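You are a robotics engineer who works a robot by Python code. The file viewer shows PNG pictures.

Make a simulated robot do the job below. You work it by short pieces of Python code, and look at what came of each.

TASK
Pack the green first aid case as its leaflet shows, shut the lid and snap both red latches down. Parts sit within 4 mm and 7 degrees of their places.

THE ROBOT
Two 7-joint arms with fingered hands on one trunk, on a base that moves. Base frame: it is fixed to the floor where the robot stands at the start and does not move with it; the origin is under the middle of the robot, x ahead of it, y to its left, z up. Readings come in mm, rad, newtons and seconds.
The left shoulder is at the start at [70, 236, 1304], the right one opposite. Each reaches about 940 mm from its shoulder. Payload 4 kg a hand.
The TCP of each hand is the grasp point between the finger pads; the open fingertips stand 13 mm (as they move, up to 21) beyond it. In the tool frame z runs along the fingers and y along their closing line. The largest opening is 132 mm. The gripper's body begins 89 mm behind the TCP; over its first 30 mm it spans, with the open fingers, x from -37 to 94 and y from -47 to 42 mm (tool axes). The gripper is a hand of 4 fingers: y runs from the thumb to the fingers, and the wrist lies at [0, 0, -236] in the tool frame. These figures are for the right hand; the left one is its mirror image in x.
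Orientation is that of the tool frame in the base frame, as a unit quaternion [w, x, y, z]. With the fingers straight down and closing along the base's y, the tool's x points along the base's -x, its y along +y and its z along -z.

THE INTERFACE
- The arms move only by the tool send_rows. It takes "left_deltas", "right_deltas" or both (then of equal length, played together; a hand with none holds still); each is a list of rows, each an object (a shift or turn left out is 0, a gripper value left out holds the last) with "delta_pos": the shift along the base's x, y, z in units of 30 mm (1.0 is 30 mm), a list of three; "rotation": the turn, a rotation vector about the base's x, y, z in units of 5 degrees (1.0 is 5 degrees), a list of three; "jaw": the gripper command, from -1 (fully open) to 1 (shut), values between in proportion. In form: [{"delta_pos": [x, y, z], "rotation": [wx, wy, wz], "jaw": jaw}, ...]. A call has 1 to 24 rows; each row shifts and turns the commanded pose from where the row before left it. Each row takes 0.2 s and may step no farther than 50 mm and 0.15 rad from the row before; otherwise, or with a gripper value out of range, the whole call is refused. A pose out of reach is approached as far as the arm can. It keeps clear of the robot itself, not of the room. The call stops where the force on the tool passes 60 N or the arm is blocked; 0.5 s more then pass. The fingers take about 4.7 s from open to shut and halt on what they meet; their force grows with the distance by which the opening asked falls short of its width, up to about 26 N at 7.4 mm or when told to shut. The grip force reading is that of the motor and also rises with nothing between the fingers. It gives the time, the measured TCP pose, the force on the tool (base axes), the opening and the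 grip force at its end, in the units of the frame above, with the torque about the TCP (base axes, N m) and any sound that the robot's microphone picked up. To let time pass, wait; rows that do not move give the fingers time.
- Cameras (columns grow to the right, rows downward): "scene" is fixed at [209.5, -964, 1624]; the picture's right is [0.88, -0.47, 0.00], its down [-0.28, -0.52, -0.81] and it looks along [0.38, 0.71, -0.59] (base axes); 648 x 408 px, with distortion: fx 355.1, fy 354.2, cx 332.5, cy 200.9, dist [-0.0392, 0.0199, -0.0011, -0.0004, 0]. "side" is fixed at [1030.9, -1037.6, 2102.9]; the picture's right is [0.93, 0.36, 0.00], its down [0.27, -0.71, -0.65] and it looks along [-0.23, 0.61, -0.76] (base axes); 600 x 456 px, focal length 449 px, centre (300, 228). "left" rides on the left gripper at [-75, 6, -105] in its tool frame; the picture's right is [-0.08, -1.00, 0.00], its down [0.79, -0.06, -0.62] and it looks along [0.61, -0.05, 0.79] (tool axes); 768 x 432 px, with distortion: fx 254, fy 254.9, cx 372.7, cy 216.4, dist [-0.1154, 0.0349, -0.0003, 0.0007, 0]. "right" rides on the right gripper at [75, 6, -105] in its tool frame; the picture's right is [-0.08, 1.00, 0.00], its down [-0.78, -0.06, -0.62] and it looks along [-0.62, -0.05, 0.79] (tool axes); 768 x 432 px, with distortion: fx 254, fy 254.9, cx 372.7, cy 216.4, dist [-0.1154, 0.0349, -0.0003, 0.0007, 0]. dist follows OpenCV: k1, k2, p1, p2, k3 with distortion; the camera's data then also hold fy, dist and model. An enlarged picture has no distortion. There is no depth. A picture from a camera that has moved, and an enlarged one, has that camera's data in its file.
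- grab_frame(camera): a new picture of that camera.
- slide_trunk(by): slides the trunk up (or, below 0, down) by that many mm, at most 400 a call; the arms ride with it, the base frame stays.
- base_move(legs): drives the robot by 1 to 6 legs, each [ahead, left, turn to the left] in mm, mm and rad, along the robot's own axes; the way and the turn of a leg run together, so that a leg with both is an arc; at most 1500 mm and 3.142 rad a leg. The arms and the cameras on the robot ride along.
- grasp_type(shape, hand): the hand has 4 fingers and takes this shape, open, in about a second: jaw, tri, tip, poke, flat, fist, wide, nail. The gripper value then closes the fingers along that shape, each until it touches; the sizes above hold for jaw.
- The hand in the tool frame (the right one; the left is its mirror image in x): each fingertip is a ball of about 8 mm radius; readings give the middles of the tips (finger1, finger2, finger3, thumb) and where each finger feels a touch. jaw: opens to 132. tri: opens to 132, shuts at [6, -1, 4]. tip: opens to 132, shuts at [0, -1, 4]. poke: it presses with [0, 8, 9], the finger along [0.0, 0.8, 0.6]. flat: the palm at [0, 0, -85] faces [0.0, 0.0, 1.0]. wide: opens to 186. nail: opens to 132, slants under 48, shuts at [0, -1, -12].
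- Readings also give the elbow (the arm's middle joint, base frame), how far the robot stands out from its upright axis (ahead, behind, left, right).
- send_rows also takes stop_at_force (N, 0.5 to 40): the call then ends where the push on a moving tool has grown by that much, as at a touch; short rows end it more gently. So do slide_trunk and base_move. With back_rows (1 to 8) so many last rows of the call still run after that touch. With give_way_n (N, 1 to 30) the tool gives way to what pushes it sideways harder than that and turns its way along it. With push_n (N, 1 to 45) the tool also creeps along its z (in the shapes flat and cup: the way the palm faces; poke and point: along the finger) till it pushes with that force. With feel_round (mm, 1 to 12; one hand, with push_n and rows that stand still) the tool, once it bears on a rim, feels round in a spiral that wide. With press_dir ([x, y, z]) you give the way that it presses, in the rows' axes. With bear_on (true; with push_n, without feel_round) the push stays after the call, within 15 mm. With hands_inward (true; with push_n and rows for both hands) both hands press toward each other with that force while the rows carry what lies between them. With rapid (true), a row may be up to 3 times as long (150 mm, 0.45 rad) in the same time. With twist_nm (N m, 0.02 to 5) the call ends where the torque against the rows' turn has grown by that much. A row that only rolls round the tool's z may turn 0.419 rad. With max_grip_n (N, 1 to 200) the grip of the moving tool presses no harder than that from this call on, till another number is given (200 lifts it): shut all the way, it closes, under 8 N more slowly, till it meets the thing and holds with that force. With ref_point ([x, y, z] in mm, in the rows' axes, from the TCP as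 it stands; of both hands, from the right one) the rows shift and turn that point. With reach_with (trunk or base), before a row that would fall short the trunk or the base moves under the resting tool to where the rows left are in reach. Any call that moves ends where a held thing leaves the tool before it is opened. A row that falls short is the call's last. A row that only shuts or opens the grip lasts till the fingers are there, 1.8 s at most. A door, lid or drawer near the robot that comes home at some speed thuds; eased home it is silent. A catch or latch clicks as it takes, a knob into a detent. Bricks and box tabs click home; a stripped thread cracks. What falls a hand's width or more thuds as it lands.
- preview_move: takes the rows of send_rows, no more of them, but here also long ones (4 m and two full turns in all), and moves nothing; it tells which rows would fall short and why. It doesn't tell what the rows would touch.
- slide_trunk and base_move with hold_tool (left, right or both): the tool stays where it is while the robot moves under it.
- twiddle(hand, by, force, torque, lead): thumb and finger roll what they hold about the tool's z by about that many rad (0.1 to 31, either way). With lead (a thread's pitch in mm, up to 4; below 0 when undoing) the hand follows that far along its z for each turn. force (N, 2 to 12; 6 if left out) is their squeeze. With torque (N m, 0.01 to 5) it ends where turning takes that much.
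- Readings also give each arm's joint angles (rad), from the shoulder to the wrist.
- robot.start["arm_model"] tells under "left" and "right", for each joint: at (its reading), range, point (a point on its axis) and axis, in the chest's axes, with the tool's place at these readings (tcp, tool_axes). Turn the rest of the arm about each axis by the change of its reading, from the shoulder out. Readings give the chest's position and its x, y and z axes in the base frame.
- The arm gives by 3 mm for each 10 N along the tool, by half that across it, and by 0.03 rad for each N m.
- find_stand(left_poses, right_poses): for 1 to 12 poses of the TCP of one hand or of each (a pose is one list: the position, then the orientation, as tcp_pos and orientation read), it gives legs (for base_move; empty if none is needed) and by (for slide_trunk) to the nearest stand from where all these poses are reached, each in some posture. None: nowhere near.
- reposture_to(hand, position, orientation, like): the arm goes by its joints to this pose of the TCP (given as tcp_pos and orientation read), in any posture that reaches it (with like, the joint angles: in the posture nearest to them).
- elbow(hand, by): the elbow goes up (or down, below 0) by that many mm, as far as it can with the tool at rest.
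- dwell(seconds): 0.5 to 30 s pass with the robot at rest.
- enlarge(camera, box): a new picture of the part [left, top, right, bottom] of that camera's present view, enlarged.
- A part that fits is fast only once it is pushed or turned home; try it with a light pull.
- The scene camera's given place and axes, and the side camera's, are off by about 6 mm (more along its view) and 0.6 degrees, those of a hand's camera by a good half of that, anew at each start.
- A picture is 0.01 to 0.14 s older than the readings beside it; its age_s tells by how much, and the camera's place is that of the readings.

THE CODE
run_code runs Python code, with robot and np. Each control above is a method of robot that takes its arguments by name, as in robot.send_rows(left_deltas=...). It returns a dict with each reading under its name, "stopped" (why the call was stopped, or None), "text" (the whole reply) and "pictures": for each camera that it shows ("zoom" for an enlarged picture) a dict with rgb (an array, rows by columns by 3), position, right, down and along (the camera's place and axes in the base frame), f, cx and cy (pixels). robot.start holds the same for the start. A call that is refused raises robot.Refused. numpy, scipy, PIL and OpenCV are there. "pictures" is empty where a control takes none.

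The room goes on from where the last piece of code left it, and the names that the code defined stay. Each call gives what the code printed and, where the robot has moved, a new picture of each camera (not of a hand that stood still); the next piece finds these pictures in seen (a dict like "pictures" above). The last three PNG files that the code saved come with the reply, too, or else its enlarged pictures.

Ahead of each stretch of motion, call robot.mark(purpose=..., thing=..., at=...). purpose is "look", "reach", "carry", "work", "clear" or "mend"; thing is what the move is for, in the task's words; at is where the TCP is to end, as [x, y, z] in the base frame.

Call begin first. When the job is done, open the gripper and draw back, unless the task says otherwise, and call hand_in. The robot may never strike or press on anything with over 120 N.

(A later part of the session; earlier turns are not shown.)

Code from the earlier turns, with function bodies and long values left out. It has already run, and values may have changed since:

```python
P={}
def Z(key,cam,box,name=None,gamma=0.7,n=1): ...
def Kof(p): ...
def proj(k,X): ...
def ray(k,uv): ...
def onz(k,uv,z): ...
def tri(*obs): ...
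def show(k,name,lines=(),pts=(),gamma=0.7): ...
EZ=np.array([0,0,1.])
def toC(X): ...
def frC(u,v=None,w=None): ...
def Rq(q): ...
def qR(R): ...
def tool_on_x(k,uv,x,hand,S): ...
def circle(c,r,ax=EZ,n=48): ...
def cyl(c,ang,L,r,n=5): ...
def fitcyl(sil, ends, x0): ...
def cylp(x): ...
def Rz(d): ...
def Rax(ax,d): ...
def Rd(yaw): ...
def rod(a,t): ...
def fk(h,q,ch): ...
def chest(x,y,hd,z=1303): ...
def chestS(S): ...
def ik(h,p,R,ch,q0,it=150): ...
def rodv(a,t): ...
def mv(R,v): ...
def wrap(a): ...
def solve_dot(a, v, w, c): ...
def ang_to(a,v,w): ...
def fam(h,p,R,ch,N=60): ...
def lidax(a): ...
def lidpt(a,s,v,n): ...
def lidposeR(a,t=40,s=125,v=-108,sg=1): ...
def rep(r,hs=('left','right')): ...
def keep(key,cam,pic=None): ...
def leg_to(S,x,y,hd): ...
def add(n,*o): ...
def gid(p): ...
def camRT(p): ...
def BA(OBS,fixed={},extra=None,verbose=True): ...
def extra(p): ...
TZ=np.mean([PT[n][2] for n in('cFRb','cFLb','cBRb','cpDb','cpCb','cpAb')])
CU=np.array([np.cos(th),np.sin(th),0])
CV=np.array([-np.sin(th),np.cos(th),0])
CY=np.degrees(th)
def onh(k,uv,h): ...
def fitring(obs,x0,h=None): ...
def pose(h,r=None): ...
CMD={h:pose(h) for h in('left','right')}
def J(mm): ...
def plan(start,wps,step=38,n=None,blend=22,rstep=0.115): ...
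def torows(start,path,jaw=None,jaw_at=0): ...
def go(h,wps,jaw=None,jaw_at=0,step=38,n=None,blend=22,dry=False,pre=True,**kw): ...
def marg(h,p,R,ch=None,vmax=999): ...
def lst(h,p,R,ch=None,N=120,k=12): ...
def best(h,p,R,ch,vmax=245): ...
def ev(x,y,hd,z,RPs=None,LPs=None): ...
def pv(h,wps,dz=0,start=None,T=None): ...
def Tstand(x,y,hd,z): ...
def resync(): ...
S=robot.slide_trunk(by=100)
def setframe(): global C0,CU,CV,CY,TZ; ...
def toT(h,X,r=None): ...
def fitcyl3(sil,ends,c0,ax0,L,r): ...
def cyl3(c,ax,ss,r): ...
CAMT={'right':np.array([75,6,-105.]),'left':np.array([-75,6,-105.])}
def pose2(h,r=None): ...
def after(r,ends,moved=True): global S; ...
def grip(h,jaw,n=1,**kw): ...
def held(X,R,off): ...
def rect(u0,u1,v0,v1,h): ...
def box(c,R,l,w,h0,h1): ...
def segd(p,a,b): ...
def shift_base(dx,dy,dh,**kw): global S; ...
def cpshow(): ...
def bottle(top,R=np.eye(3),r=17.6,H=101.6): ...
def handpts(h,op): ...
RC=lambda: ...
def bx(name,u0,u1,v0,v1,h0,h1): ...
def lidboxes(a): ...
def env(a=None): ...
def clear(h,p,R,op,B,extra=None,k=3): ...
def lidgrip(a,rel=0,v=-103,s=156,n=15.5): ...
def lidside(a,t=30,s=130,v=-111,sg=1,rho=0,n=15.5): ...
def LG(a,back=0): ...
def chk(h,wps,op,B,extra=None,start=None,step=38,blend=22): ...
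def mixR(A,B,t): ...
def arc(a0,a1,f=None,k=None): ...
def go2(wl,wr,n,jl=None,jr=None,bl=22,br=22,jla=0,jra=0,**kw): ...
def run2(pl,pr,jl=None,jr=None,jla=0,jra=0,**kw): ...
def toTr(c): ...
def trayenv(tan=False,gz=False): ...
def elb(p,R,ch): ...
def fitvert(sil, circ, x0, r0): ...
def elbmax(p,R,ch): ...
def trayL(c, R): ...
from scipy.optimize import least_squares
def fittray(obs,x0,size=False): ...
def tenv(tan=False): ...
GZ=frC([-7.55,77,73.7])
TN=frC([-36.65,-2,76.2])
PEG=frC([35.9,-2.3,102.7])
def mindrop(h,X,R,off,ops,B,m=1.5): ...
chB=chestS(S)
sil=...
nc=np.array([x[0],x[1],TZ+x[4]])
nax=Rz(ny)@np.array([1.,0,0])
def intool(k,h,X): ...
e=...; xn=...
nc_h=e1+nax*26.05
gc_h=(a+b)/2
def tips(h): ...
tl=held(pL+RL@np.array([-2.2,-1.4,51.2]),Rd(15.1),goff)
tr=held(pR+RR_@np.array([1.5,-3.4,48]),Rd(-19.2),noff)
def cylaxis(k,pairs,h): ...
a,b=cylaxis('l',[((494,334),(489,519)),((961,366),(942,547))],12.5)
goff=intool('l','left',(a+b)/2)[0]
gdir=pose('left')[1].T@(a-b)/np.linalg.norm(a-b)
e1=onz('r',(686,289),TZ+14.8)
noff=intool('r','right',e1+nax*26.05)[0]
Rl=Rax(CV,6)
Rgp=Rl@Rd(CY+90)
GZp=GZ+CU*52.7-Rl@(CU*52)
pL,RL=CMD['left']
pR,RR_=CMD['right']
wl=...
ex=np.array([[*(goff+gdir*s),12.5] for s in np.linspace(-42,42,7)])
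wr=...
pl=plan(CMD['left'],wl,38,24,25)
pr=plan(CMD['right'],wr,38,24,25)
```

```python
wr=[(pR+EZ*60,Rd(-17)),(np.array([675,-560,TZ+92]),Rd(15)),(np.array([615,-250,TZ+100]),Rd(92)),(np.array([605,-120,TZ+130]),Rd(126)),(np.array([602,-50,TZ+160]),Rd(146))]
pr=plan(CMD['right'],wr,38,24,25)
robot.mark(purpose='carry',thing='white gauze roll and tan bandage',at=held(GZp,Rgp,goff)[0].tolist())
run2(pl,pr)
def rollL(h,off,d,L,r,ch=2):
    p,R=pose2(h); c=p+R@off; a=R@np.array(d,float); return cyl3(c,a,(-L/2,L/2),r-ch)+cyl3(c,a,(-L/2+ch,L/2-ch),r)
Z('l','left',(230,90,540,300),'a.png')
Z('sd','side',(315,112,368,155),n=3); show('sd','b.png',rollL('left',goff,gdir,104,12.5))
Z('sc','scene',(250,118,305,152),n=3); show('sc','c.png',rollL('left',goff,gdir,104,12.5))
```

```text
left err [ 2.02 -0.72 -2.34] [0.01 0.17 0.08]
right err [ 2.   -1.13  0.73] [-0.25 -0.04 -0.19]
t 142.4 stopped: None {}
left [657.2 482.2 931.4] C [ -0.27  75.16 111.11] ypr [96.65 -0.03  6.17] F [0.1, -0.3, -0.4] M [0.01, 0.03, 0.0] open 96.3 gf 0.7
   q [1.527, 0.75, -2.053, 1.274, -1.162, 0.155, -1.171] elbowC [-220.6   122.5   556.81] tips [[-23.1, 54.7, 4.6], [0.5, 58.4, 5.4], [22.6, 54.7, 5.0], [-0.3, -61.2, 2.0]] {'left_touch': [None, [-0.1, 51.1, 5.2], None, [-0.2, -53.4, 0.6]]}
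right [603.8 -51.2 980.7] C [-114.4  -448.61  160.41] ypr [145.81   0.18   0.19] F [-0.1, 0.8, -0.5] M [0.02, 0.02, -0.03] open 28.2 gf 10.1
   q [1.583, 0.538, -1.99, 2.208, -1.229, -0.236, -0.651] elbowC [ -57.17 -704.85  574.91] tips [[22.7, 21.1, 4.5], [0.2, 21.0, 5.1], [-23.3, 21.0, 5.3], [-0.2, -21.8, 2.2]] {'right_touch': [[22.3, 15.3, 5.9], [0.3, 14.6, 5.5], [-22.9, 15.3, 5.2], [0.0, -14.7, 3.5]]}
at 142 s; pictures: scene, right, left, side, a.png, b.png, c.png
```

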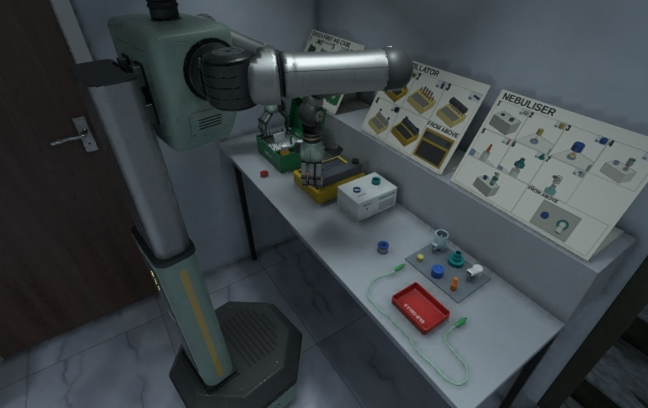

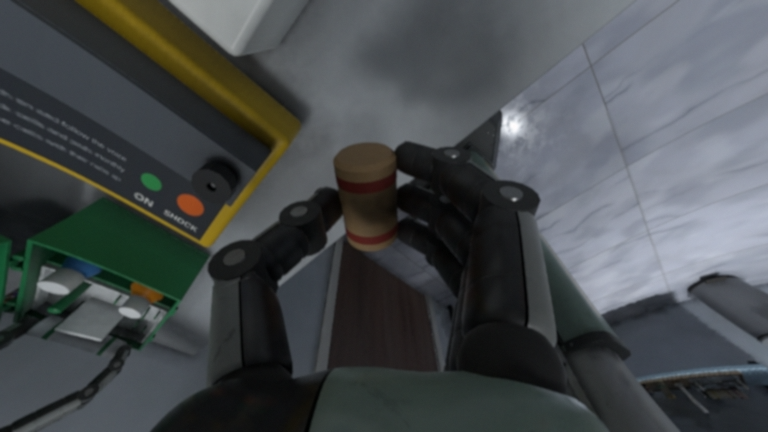

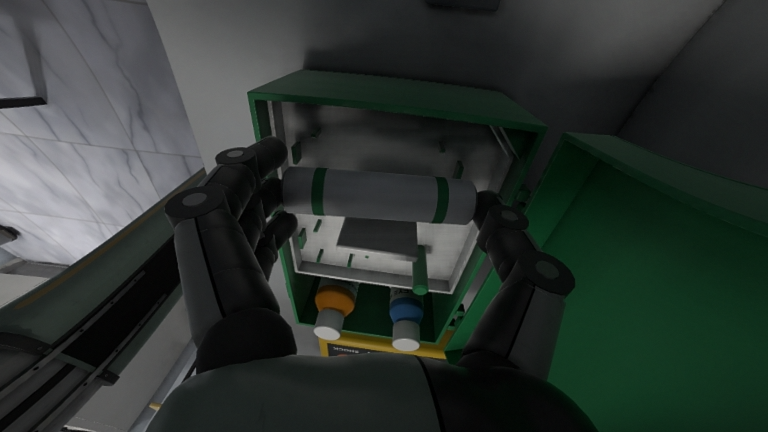

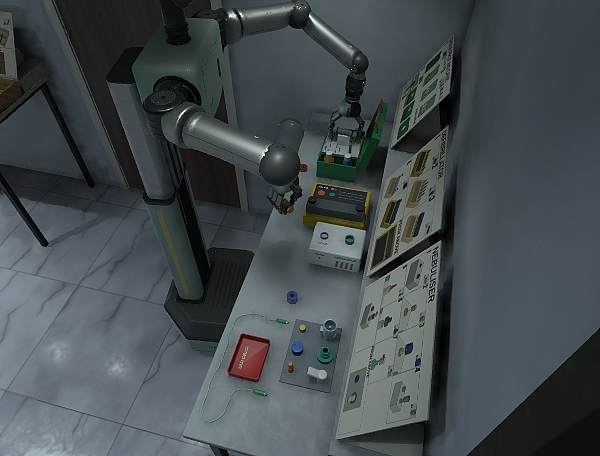

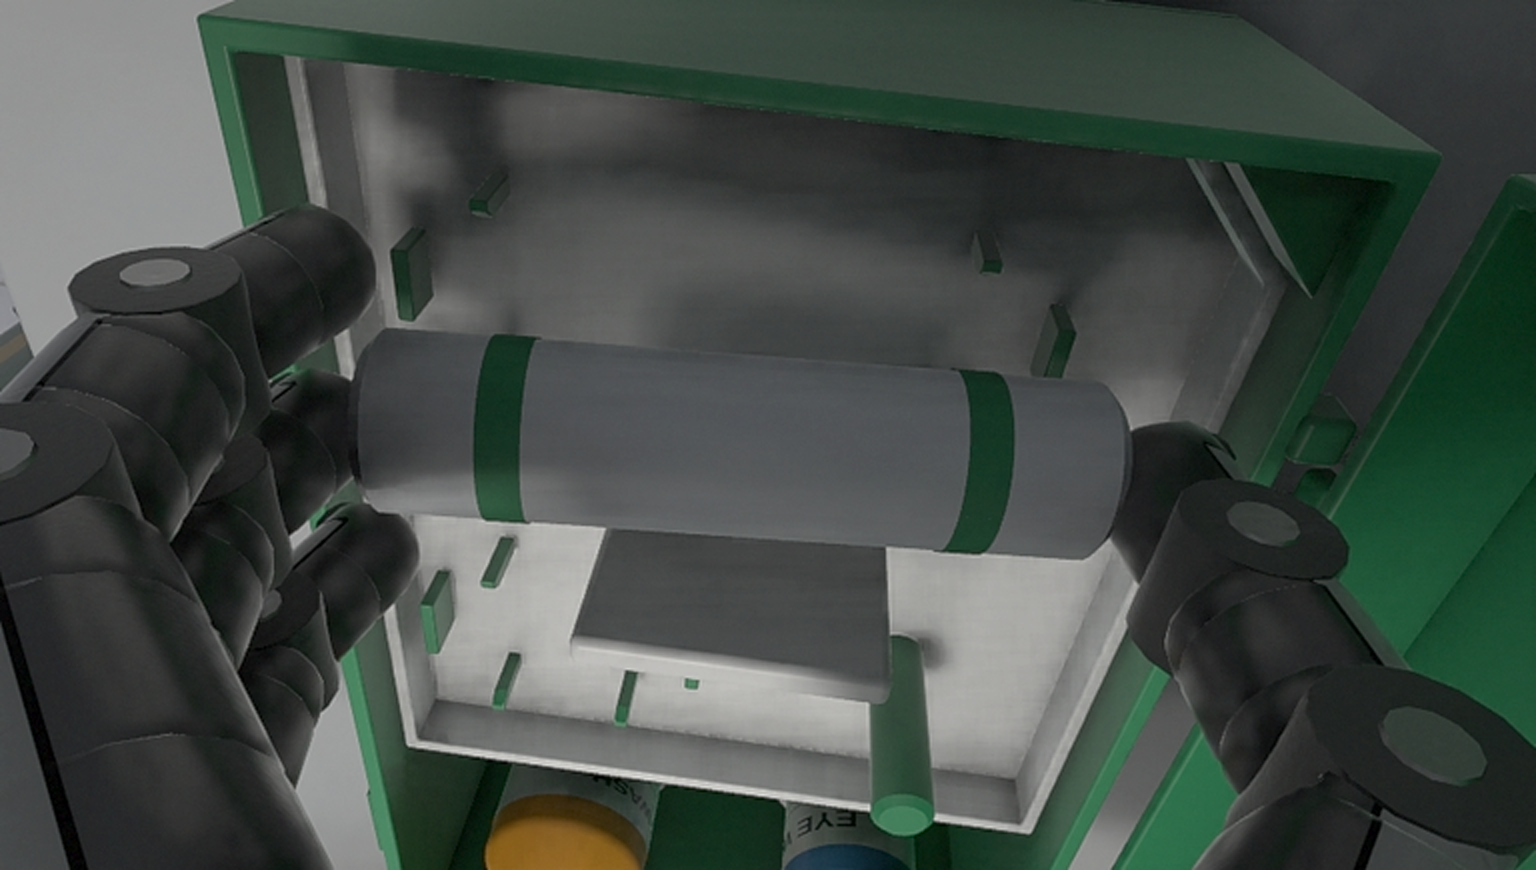

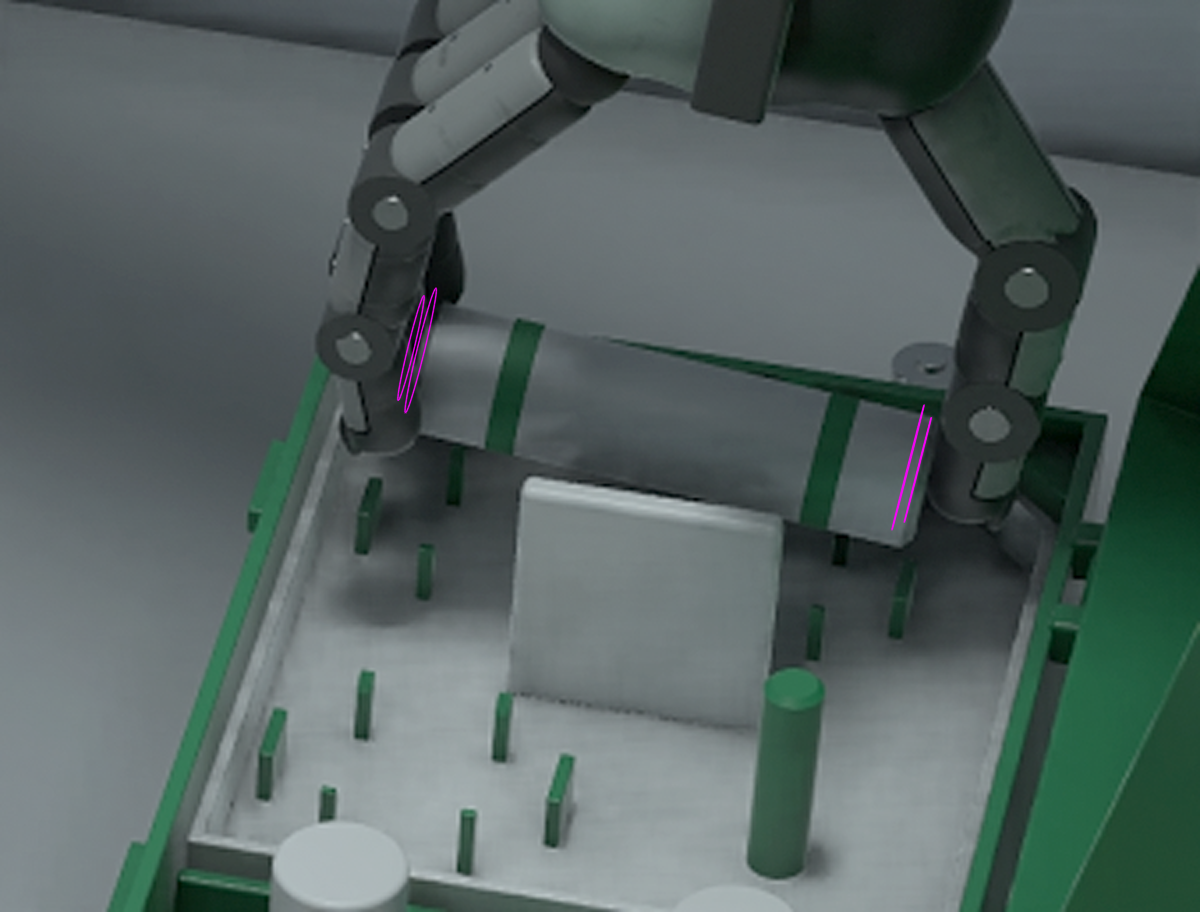

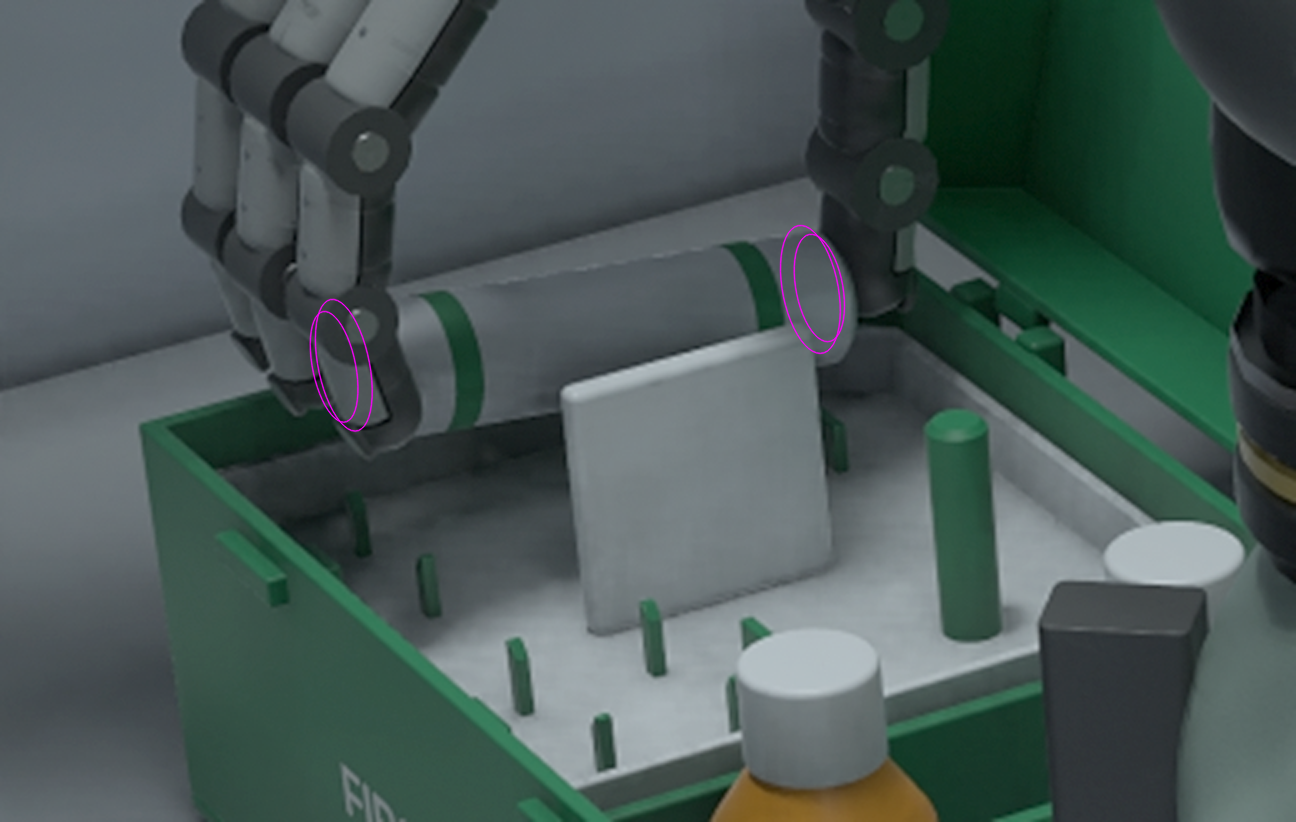

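```python
def mid(k,p1,p2): return (k,tuple((np.array(p1)+p2)/2.))
def fitroll(bands,half,x0):
    # bands: (k,p1,p2,sign): silhouette points of a band's middle
    def res(x):
        c=frC(x[:3]); a=Rz(CY+x[3])@Rax([0,1,0],x[4])@np.array([1.,0,0]); o=[]
        for k,p1,p2,s in bands:
            t,v1=ray(k,p1);_,v2=ray(k,p2); n=np.cross(v1+v2,a); n/=np.linalg.norm(n); o.append((t-c)@n)
            for v in(v1,v2):
                M=np.c_[a,-v,np.cross(a,v)]; o.append(np.linalg.solve(M,t-c)[0]-s*half)
        return o
    r=least_squares(res,x0); return r.x,r.fun.round(1)
bands=[('l',(514,337),(506,520),-1),('l',(982,371),(961,552),1),('sd',(531,322),(499,451),-1),('sd',(844,396),(813,527),1),('sc',(438,293),(463,429),-1)]
print(fitroll(bands,32.2,[-5,76,104,0,6]))
print(fitroll(bands[2:],32.2,[-5,76,104,0,6]))
for o in [(('l',(402,284)),('sd',(370,498))),(('l',(902,815)),('sd',(794,685)),('sc',(956,421))),(('l',(197,16)),('sc',(140,427))),(('l',(1442,154)),('sd',(1107,415)))]:
    X,e=tri(*o); print(toC(X),e)
for k,uv,h in [('l',(402,284),69.7),('l',(1069,335),69.7),('l',(482,209),72.2),('l',(991,266),72.2),('sd',(370,498),69.7),('sd',(903,580),69.7),('sd',(427,548),72.2),('sd',(817,609),72.2),('l',(197,16),85),('l',(1442,154),85)]: print(k,onh(k,uv,h))
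print(toC(CMD['left'][0]),toC(intool('l','left',GZ)[1]))
```

```text
(array([ -2.36,  73.59, 101.31,   0.32,   5.83]), array([-0.6, -0.7, -0.6, -0.2,  0.5, -0.2, -0. , -0.1, -0.2,  0.1, -0.4, -0. ,  0.2,  1. ,  0.6]))
(array([ -2.59,  74.34, 100.54,   4.5 ,   8.71]), array([-0.3,  0.1, -0.1,  0. , -0.2,  0.1,  0.3,  0. ,  0.1]))
[-63.02  76.54  69.44] [0.2, 0.2]
[ 35.38  -2.4  102.72] [0.5, 0.4, 0.5]
[-80.11 118.76  84.88] [0.4, 0.4]
[ 79.21 119.04  85.08] [0.5, 0.5]
l [-63.08  76.66  69.7 ]
l [46.48 81.99 69.7 ]
l [-47.62  92.23  72.2 ]
l [31.06 92.79 72.2 ]
sd [-62.81  76.13  69.7 ]
sd [46.63 76.58 69.7 ]
sd [-47.84  59.9   72.2 ]
sd [31.79 60.01 72.2 ]
l [-79.64 118.63  85.  ]
l [ 78.69 118.88  85.  ]
[ -2.19  75.22 111.94] [ -2.18  74.33 110.43]
at 142 s; pictures: none, as the robot has not moved
```

```python
pL,RL=CMD['left']; RL2=Rz(-0.3)@RL
go('left',[(pL-CU*4.4+CV*2.6-EZ*10,RL2),(pL-CU*4.5+CV*2.6-EZ*21.5,RL2)],n=5,blend=2,stop_at_force=3)
Z('l','left',(230,90,540,300),'a.png')
Z('sd','side',(315,112,368,155),'b.png',n=3)
Z('sc','scene',(250,118,305,152),'c.png',n=3)
```

```text
left err [-0.34  0.56  0.71] [-0.27  0.15 -0.13]
t 144.0 stopped: None {}
left [650.5 485.7 911.6] C [-6.53 79.41 91.31] ypr [96.18  0.23  6.26] F [-0.2, 0.4, -0.3] M [0.0, -0.03, 0.0] open 96.3 gf 0.3
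   q [1.489, 0.747, -2.061, 1.25, -1.127, 0.148, -1.192] elbowC [-223.2   119.18  544.51] tips [[-23.1, 54.7, 4.6], [0.5, 58.4, 5.4], [22.6, 54.7, 5.0], [-0.3, -61.2, 2.0]] {'left_touch': [None, [0.6, 51.4, 4.8], None, [0.3, -52.8, 0.8]]}
at 144 s; pictures: scene, left, side, a.png, b.png, c.png
```

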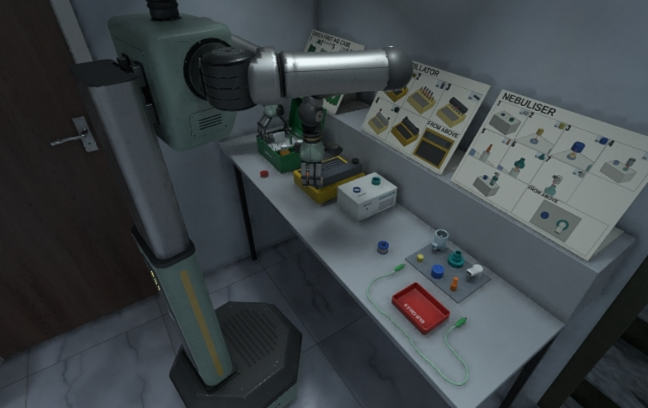

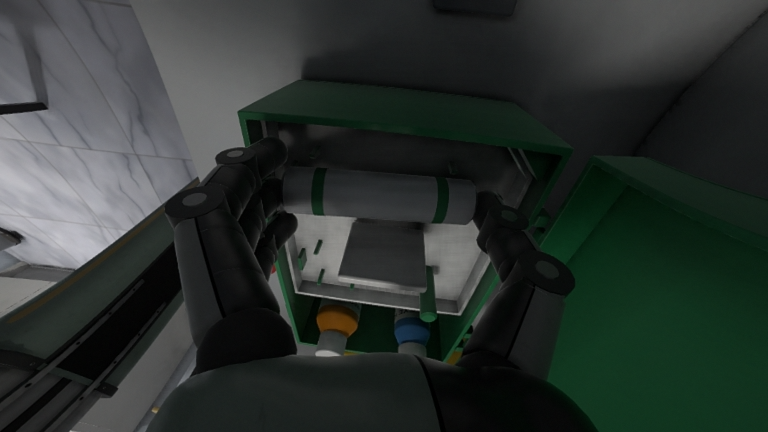

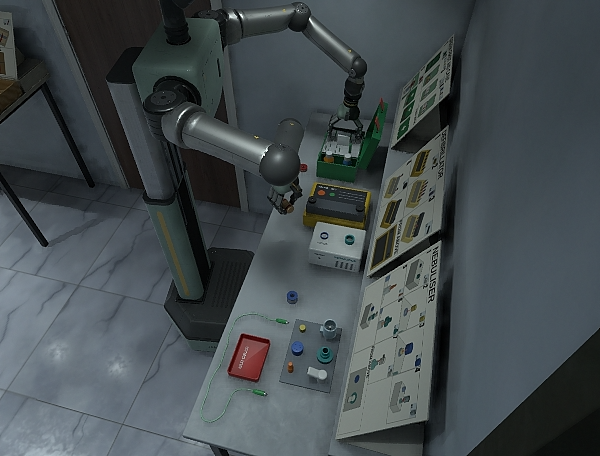

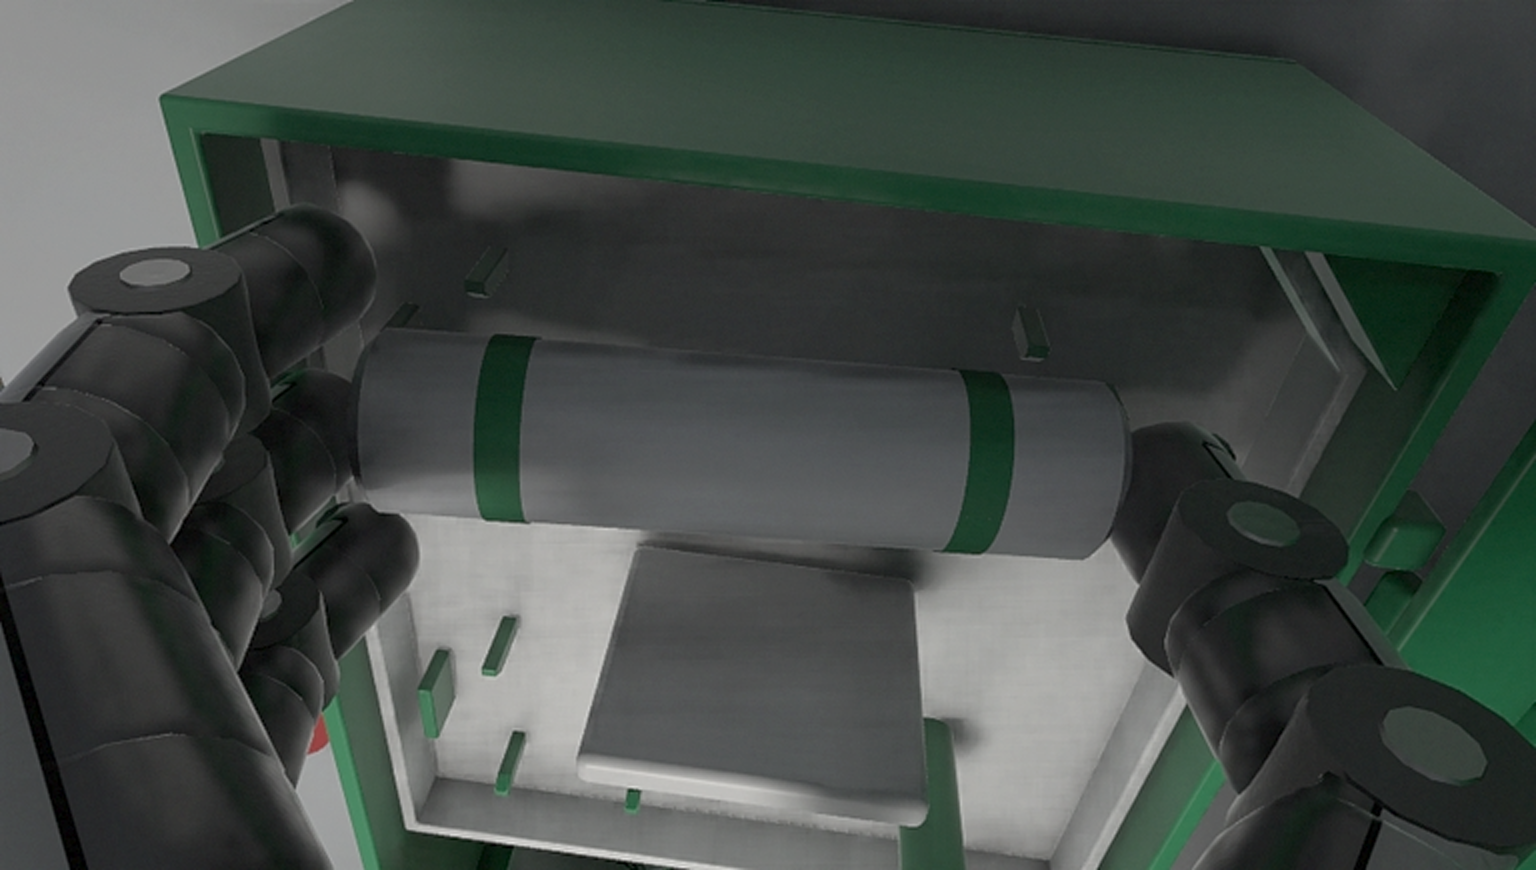

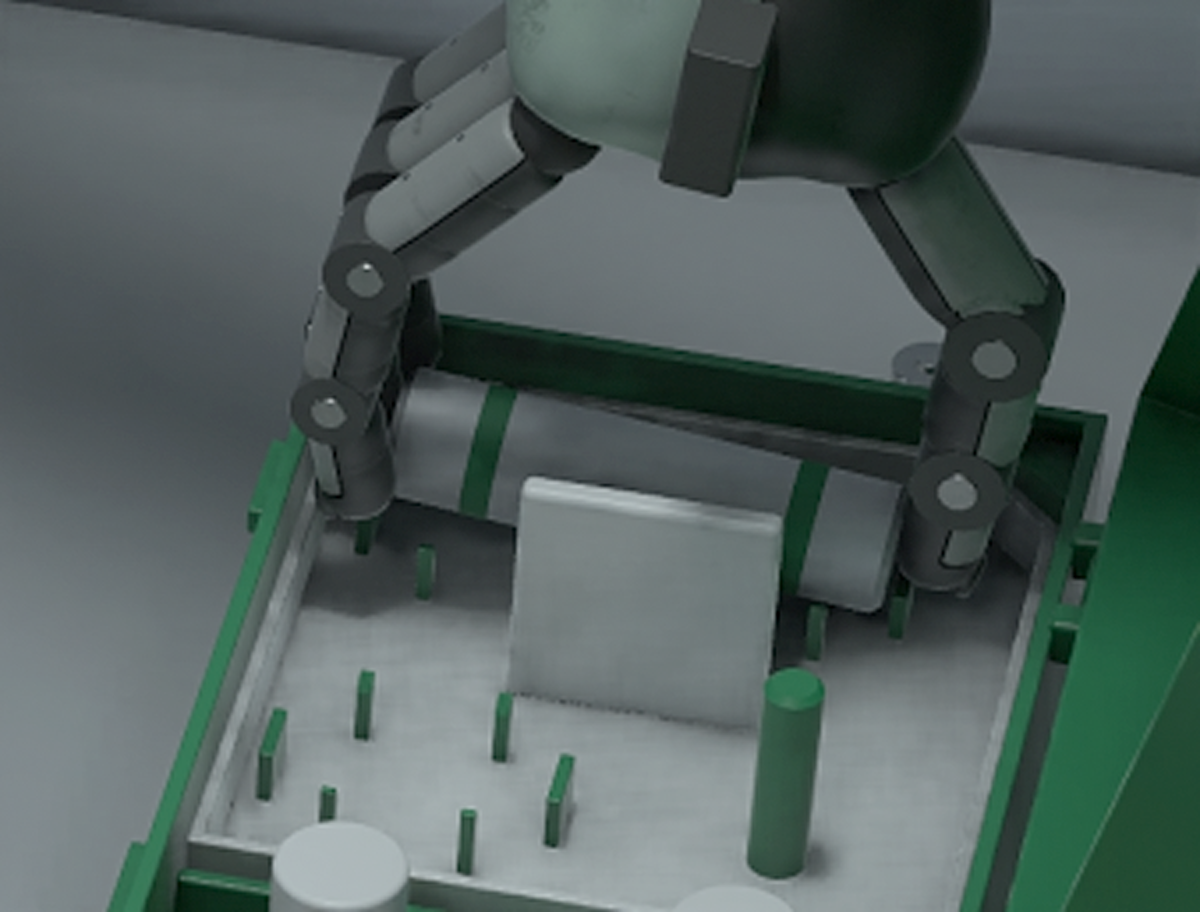

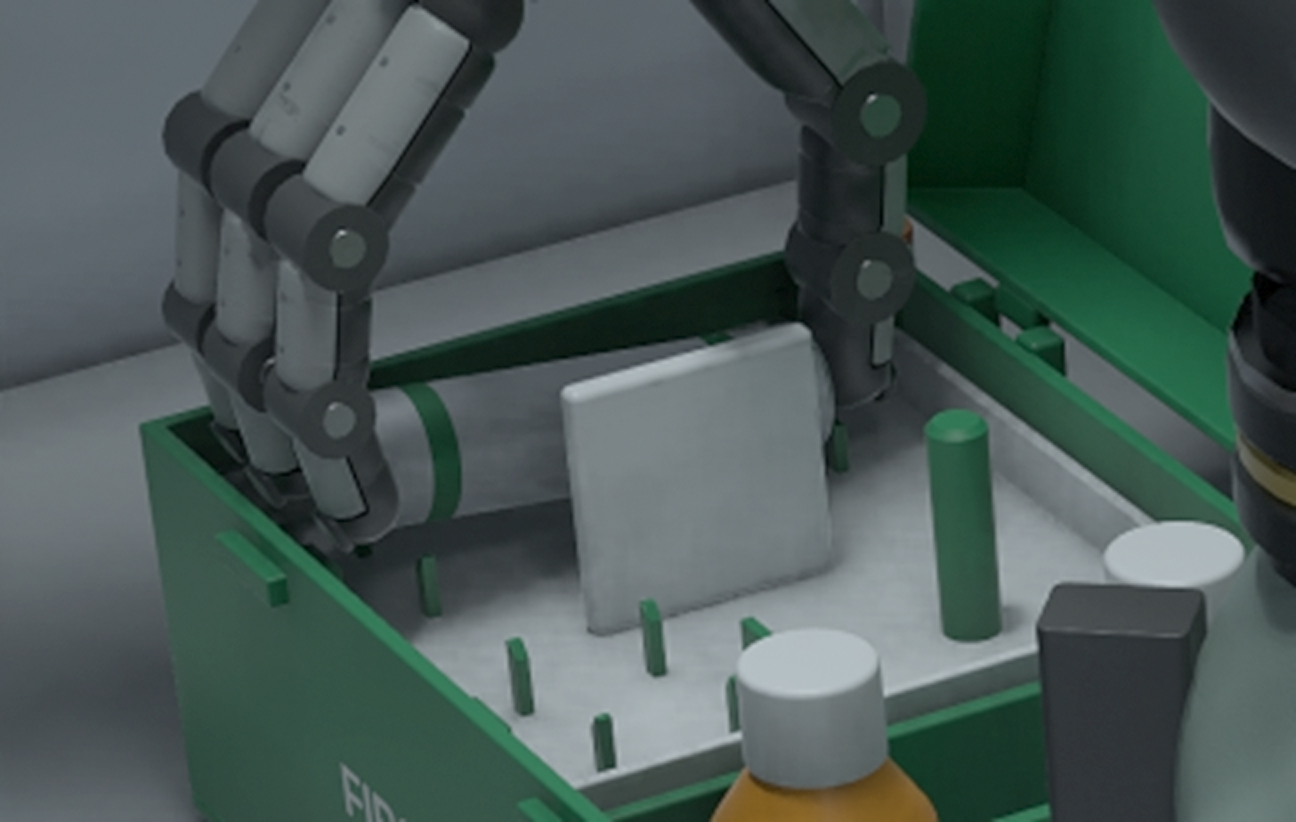

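```python
bands=[('l',(514,337),(506,520),-1),('l',(982,371),(961,552),1),('sd',(504,387),(473,516),-1),('sd',(816,461),(785,593),1),('sc',(414,385),(441,519),-1)]
print(fitroll(bands,32.2,[-5,76,80,0,6]))
for k,uv,h in [('l',(478,291),72.2),('l',(1036,352),72.2),('l',(160,96),85)]: print(k,onh(k,uv,h))
```

```text
(array([-7.38, 77.31, 81.7 , -0.16,  5.73]), array([-0.4, -0.8, -0.6, -0.1,  0.3, -0.4,  0.1, -0.1,  0.1,  0.1, -0. ,  0.5, -0.1,  0.6,  0.6]))
l [-47.64  91.99  72.2 ]
l [30.91 92.47 72.2 ]
l [-79.45 118.42  85.  ]
at 144 s; pictures: none, as the robot has not moved
```

```python
pL,RL=CMD['left']; e=(pL+CU*0.7-CV*0.8-EZ*2.3,RL)
rows=torows(CMD['left'],[e])+[{'delta_pos':[0,0,0]},{'jaw':J(107)}]
after(robot.send_rows(left_deltas=rows),{'left':e})
Z('l','left',(230,90,540,300),'a.png',gamma=0.55)
Z('sd','side',(315,112,368,155),'b.png',n=3)
Z('sc','scene',(250,118,305,152),'c.png',n=3)
```

```text
left err [-0.56 -0.71  0.4 ] [-0.13  0.08 -0.07]
t 145.6 stopped: None {}
left [650.8 484.  909. ] C [-6.42 77.68 88.71] ypr [96.18  0.23  6.26] F [-0.1, -0.9, 0.2] M [-0.02, -0.02, 0.0] open 104.7 gf 0.1
   q [1.484, 0.742, -2.059, 1.246, -1.124, 0.147, -1.19] elbowC [-221.2   119.05  542.61] tips [[-23.3, 61.0, 4.8], [0.3, 60.1, 5.2], [23.2, 61.6, 5.2], [-0.1, -65.2, 2.9]] {}
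{'left_mean force': [0.25, 0.07, 0.41], 'right_mean force': [-0.16, -0.16, 0.0]}
at 146 s; pictures: scene, left, side, a.png, b.png, c.png
```

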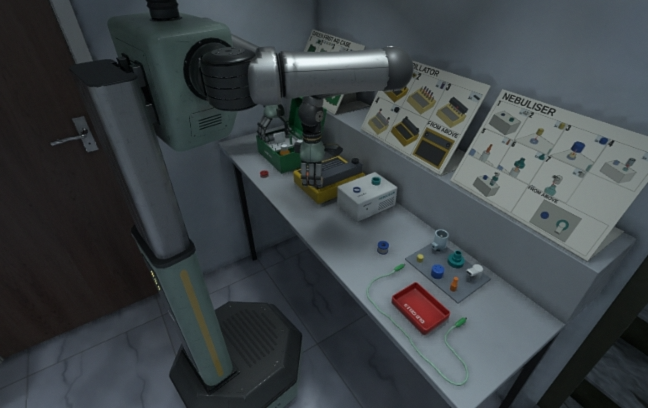

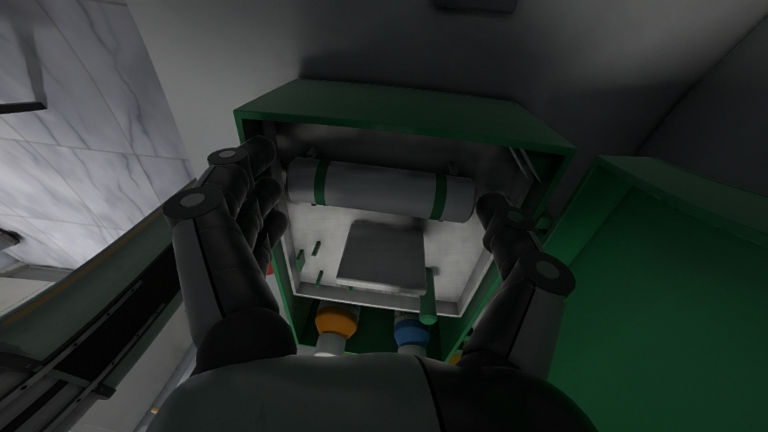

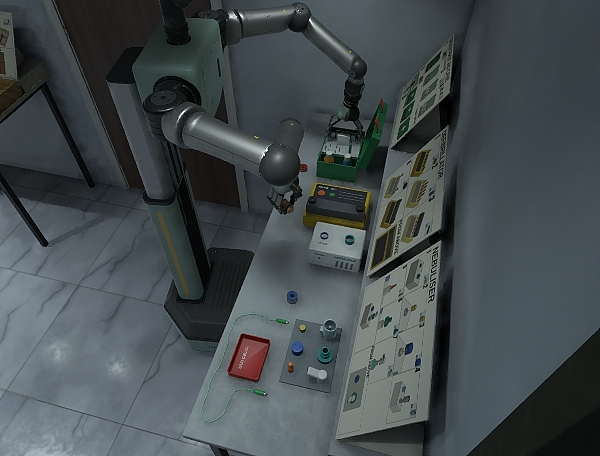

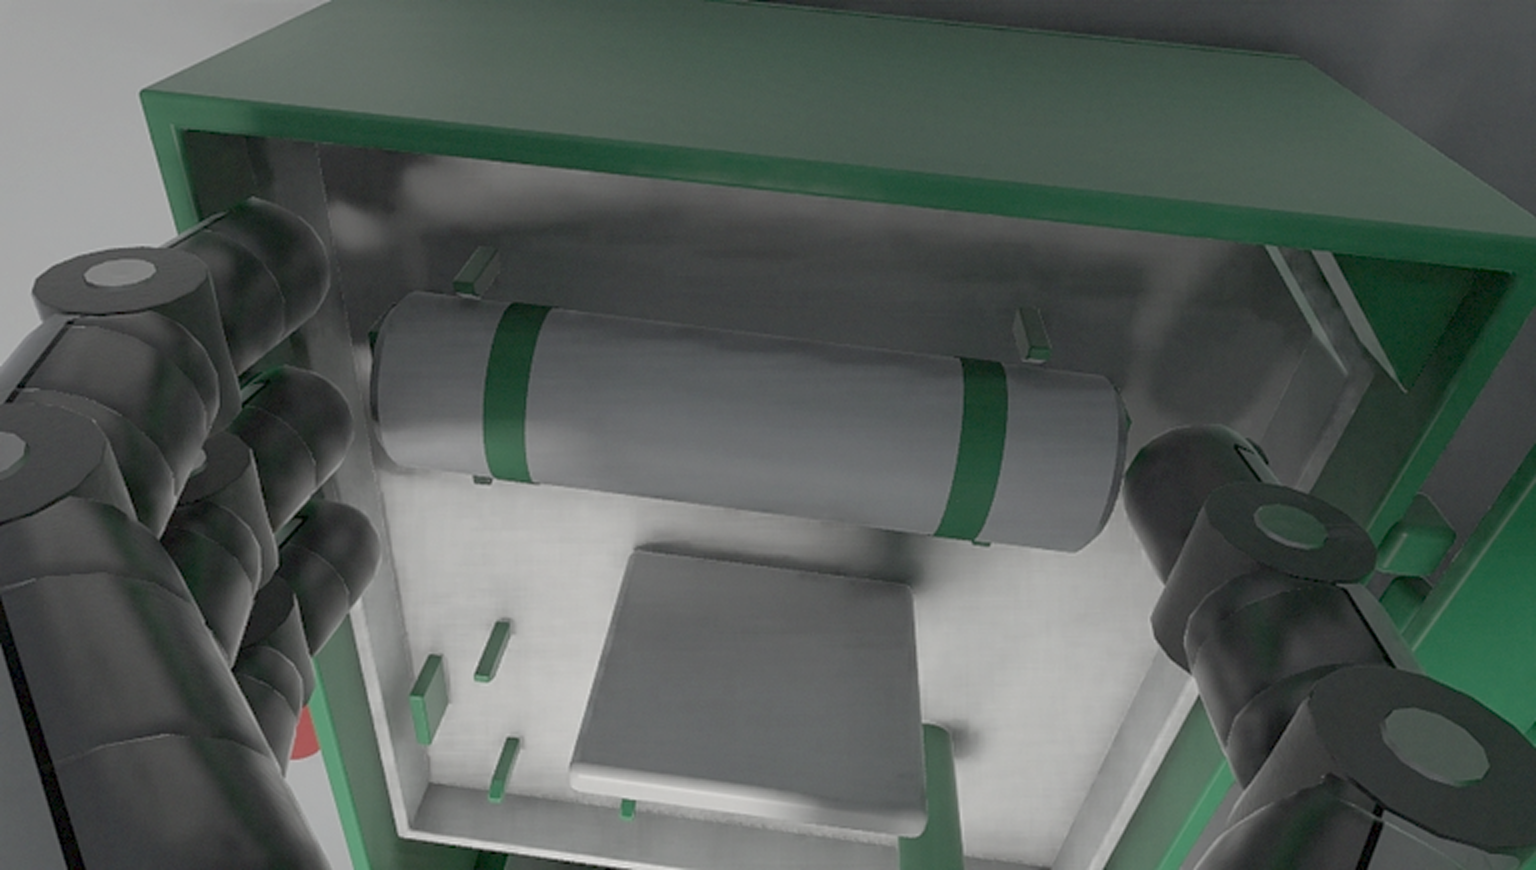

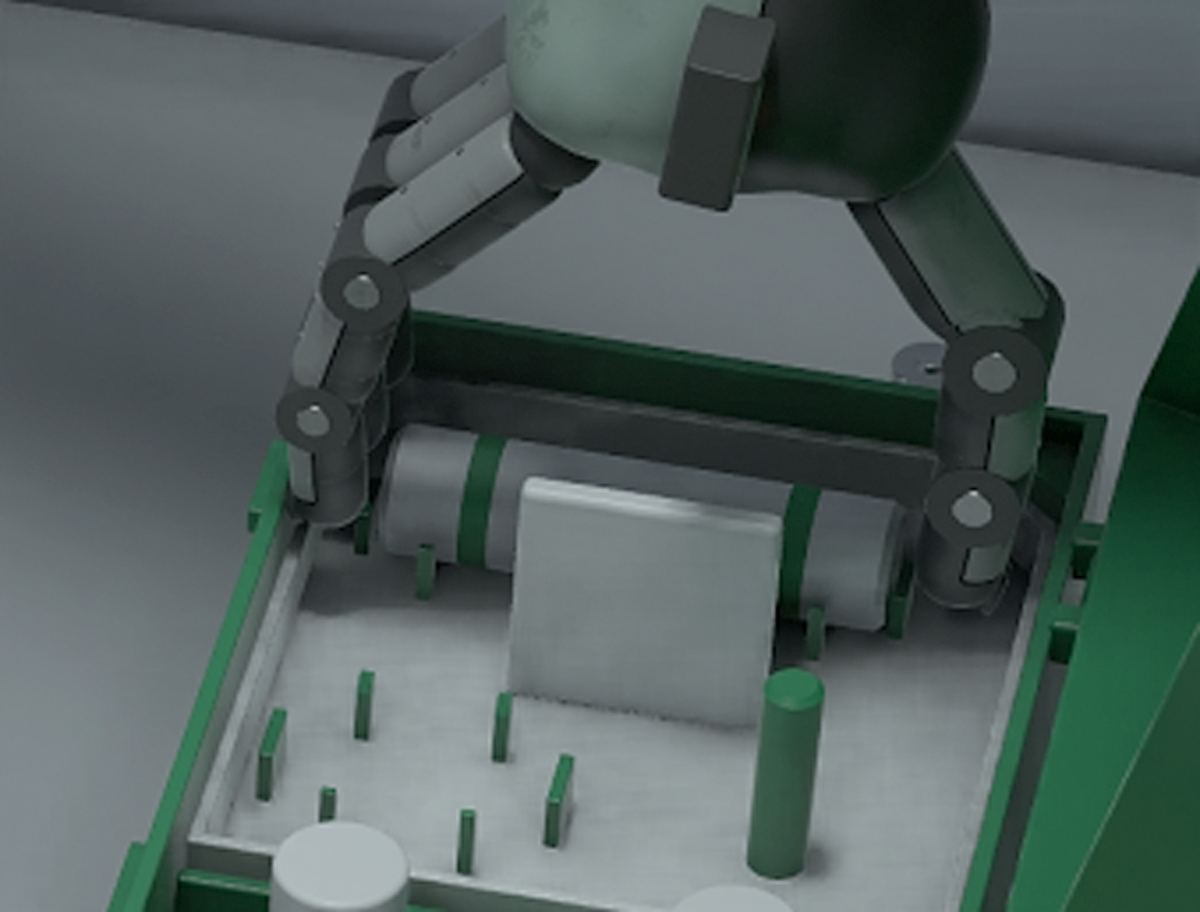

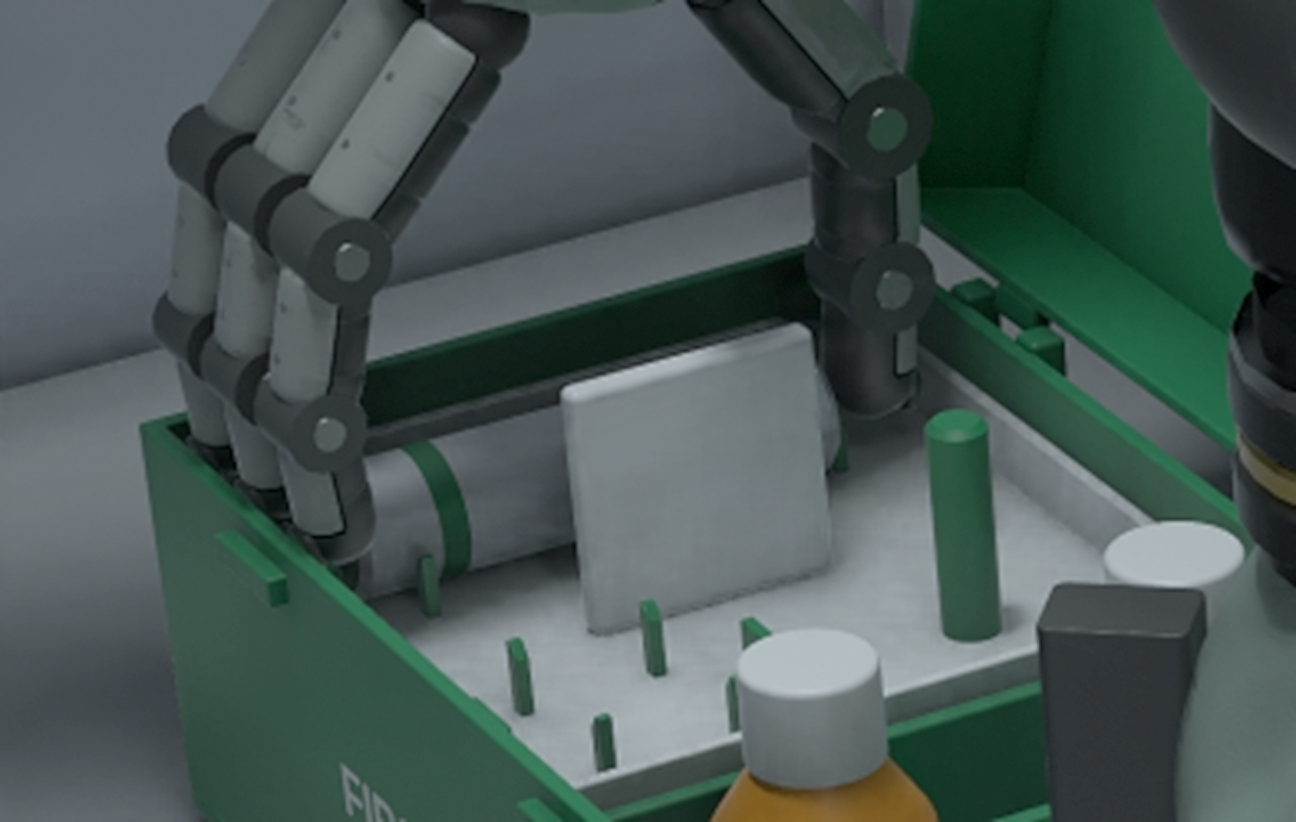

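```python
bands=[('l',(530,305),(514,481),-1),('l',(981,360),(953,537),1),('sd',(493,437),(470,565),-1),('sd',(806,486),(786,615),1),('sc',(417,442),(454,574),-1)]
print('gauze',fitroll(bands,32.2,[-5,76,80,0,6])[0])
def rbest(p,R,ch):
    F=fam('right',p,R,ch,30); F=F[(F[:,2]<-1)&(F[:,4]<0)&(F[:,9]>1100)]
    if not len(F): return -1,-1
    m=np.minimum(F[:,10],F[:,1]+0.4); b=F[m.argmax()]; return round(b[10],2),round(b[1],2)
Rlat=Rax(CV,-18)@Rd(CY+180); Rlat2=Rax(CV,-35)@Rd(CY+90)
for x in(150,190,225):
  for y in(20,60,100,142):
    for hd in(24,32,40):
        ch=chest(x,y,hd,1402)
        r=[rbest(TN+EZ*8,Rd(CY+180),ch),rbest(PEG-EZ*10,Rd(CY+180),ch),rbest(np.array([724.5,-305.4,TZ+22]),Rd(120),ch)]
        l=[round(elbmax(p,R,ch)) for p,R in [(frC([-144,-86,14]),Rd(187)),(PEG+EZ*20,Rd(187)),(frC([-125,65,75]),Rlat),(frC([-110,65,70]),Rlat2),(frC([-85,0,100]),Rlat2)]]
        if min(a[0] for a in r)>0.1: print(x,y,hd,[tuple(map(float,a)) for a in r],l)
```

```text
gauze [-7.72 75.85 73.62 -0.05  0.41]
150 60 40 [(0.4, 0.06), (0.38, -0.02), (0.91, 1.66)] [83, -11, 219, 240, 215]
150 100 32 [(0.36, -0.04), (0.27, -0.13), (0.25, 1.52)] [124, 39, 266, 286, 255]
150 100 40 [(0.4, 0.19), (0.4, 0.15), (0.91, 1.65)] [100, 999, 247, 269, 238]
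150 142 24 [(0.3, -0.09), (0.17, -0.23), (0.61, 1.38)] [154, 102, 305, 325, 287]
150 142 32 [(0.4, 0.1), (0.4, 0.05), (0.81, 1.54)] [136, 62, 290, 313, 274]
150 142 40 [(0.4, 0.32), (0.4, 0.3), (0.91, 1.65)] [113, 999, 272, 296, 259]
190 20 40 [(0.3, -0.08), (0.21, -0.19), (0.78, 1.67)] [89, -11, 203, 218, 200]
190 60 40 [(0.4, 0.05), (0.4, 0.02), (0.84, 1.7)] [108, 13, 234, 250, 228]
190 100 32 [(0.36, -0.04), (0.32, -0.08), (0.15, 1.62)] [143, 85, 279, 295, 267]
190 100 40 [(0.4, 0.17), (0.4, 0.17), (0.86, 1.71)] [124, 37, 262, 280, 251]
190 142 24 [(0.3, -0.08), (0.26, -0.14), (0.71, 1.47)] [169, 149, 316, 334, 289]
190 142 32 [(0.4, 0.09), (0.4, 0.08), (0.91, 1.62)] [155, 108, 303, 323, 284]
190 142 40 [(0.4, 0.29), (0.4, 0.31), (0.86, 1.7)] [137, 59, 287, 308, 270]
225 20 40 [(0.3, -0.08), (0.27, -0.13), (0.69, 1.7)] [107, 17, 212, 224, 209]
225 60 32 [(0.24, -0.16), (0.19, -0.21), (0.77, 1.63)] [144, 101, 260, 271, 252]
225 60 40 [(0.4, 0.03), (0.4, 0.03), (0.75, 1.73)] [126, 52, 244, 257, 237]
225 100 24 [(0.19, -0.21), (0.11, -0.29), (0.71, 1.51)] [170, 157, 300, 311, 288]
225 100 32 [(0.34, -0.06), (0.34, -0.06), (0.74, 1.65)] [157, 126, 288, 302, 276]
225 100 40 [(0.4, 0.14), (0.4, 0.17), (0.82, 1.74)] [141, 81, 272, 288, 262]
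225 142 32 [(0.4, 0.06), (0.4, 0.08), (0.9, 1.67)] [168, 148, 313, 329, 296]
225 142 40 [(0.4, 0.25), (0.4, 0.29), (0.83, 1.74)] [153, 106, 298, 316, 282]
at 146 s; pictures: none, as the robot has not moved
```

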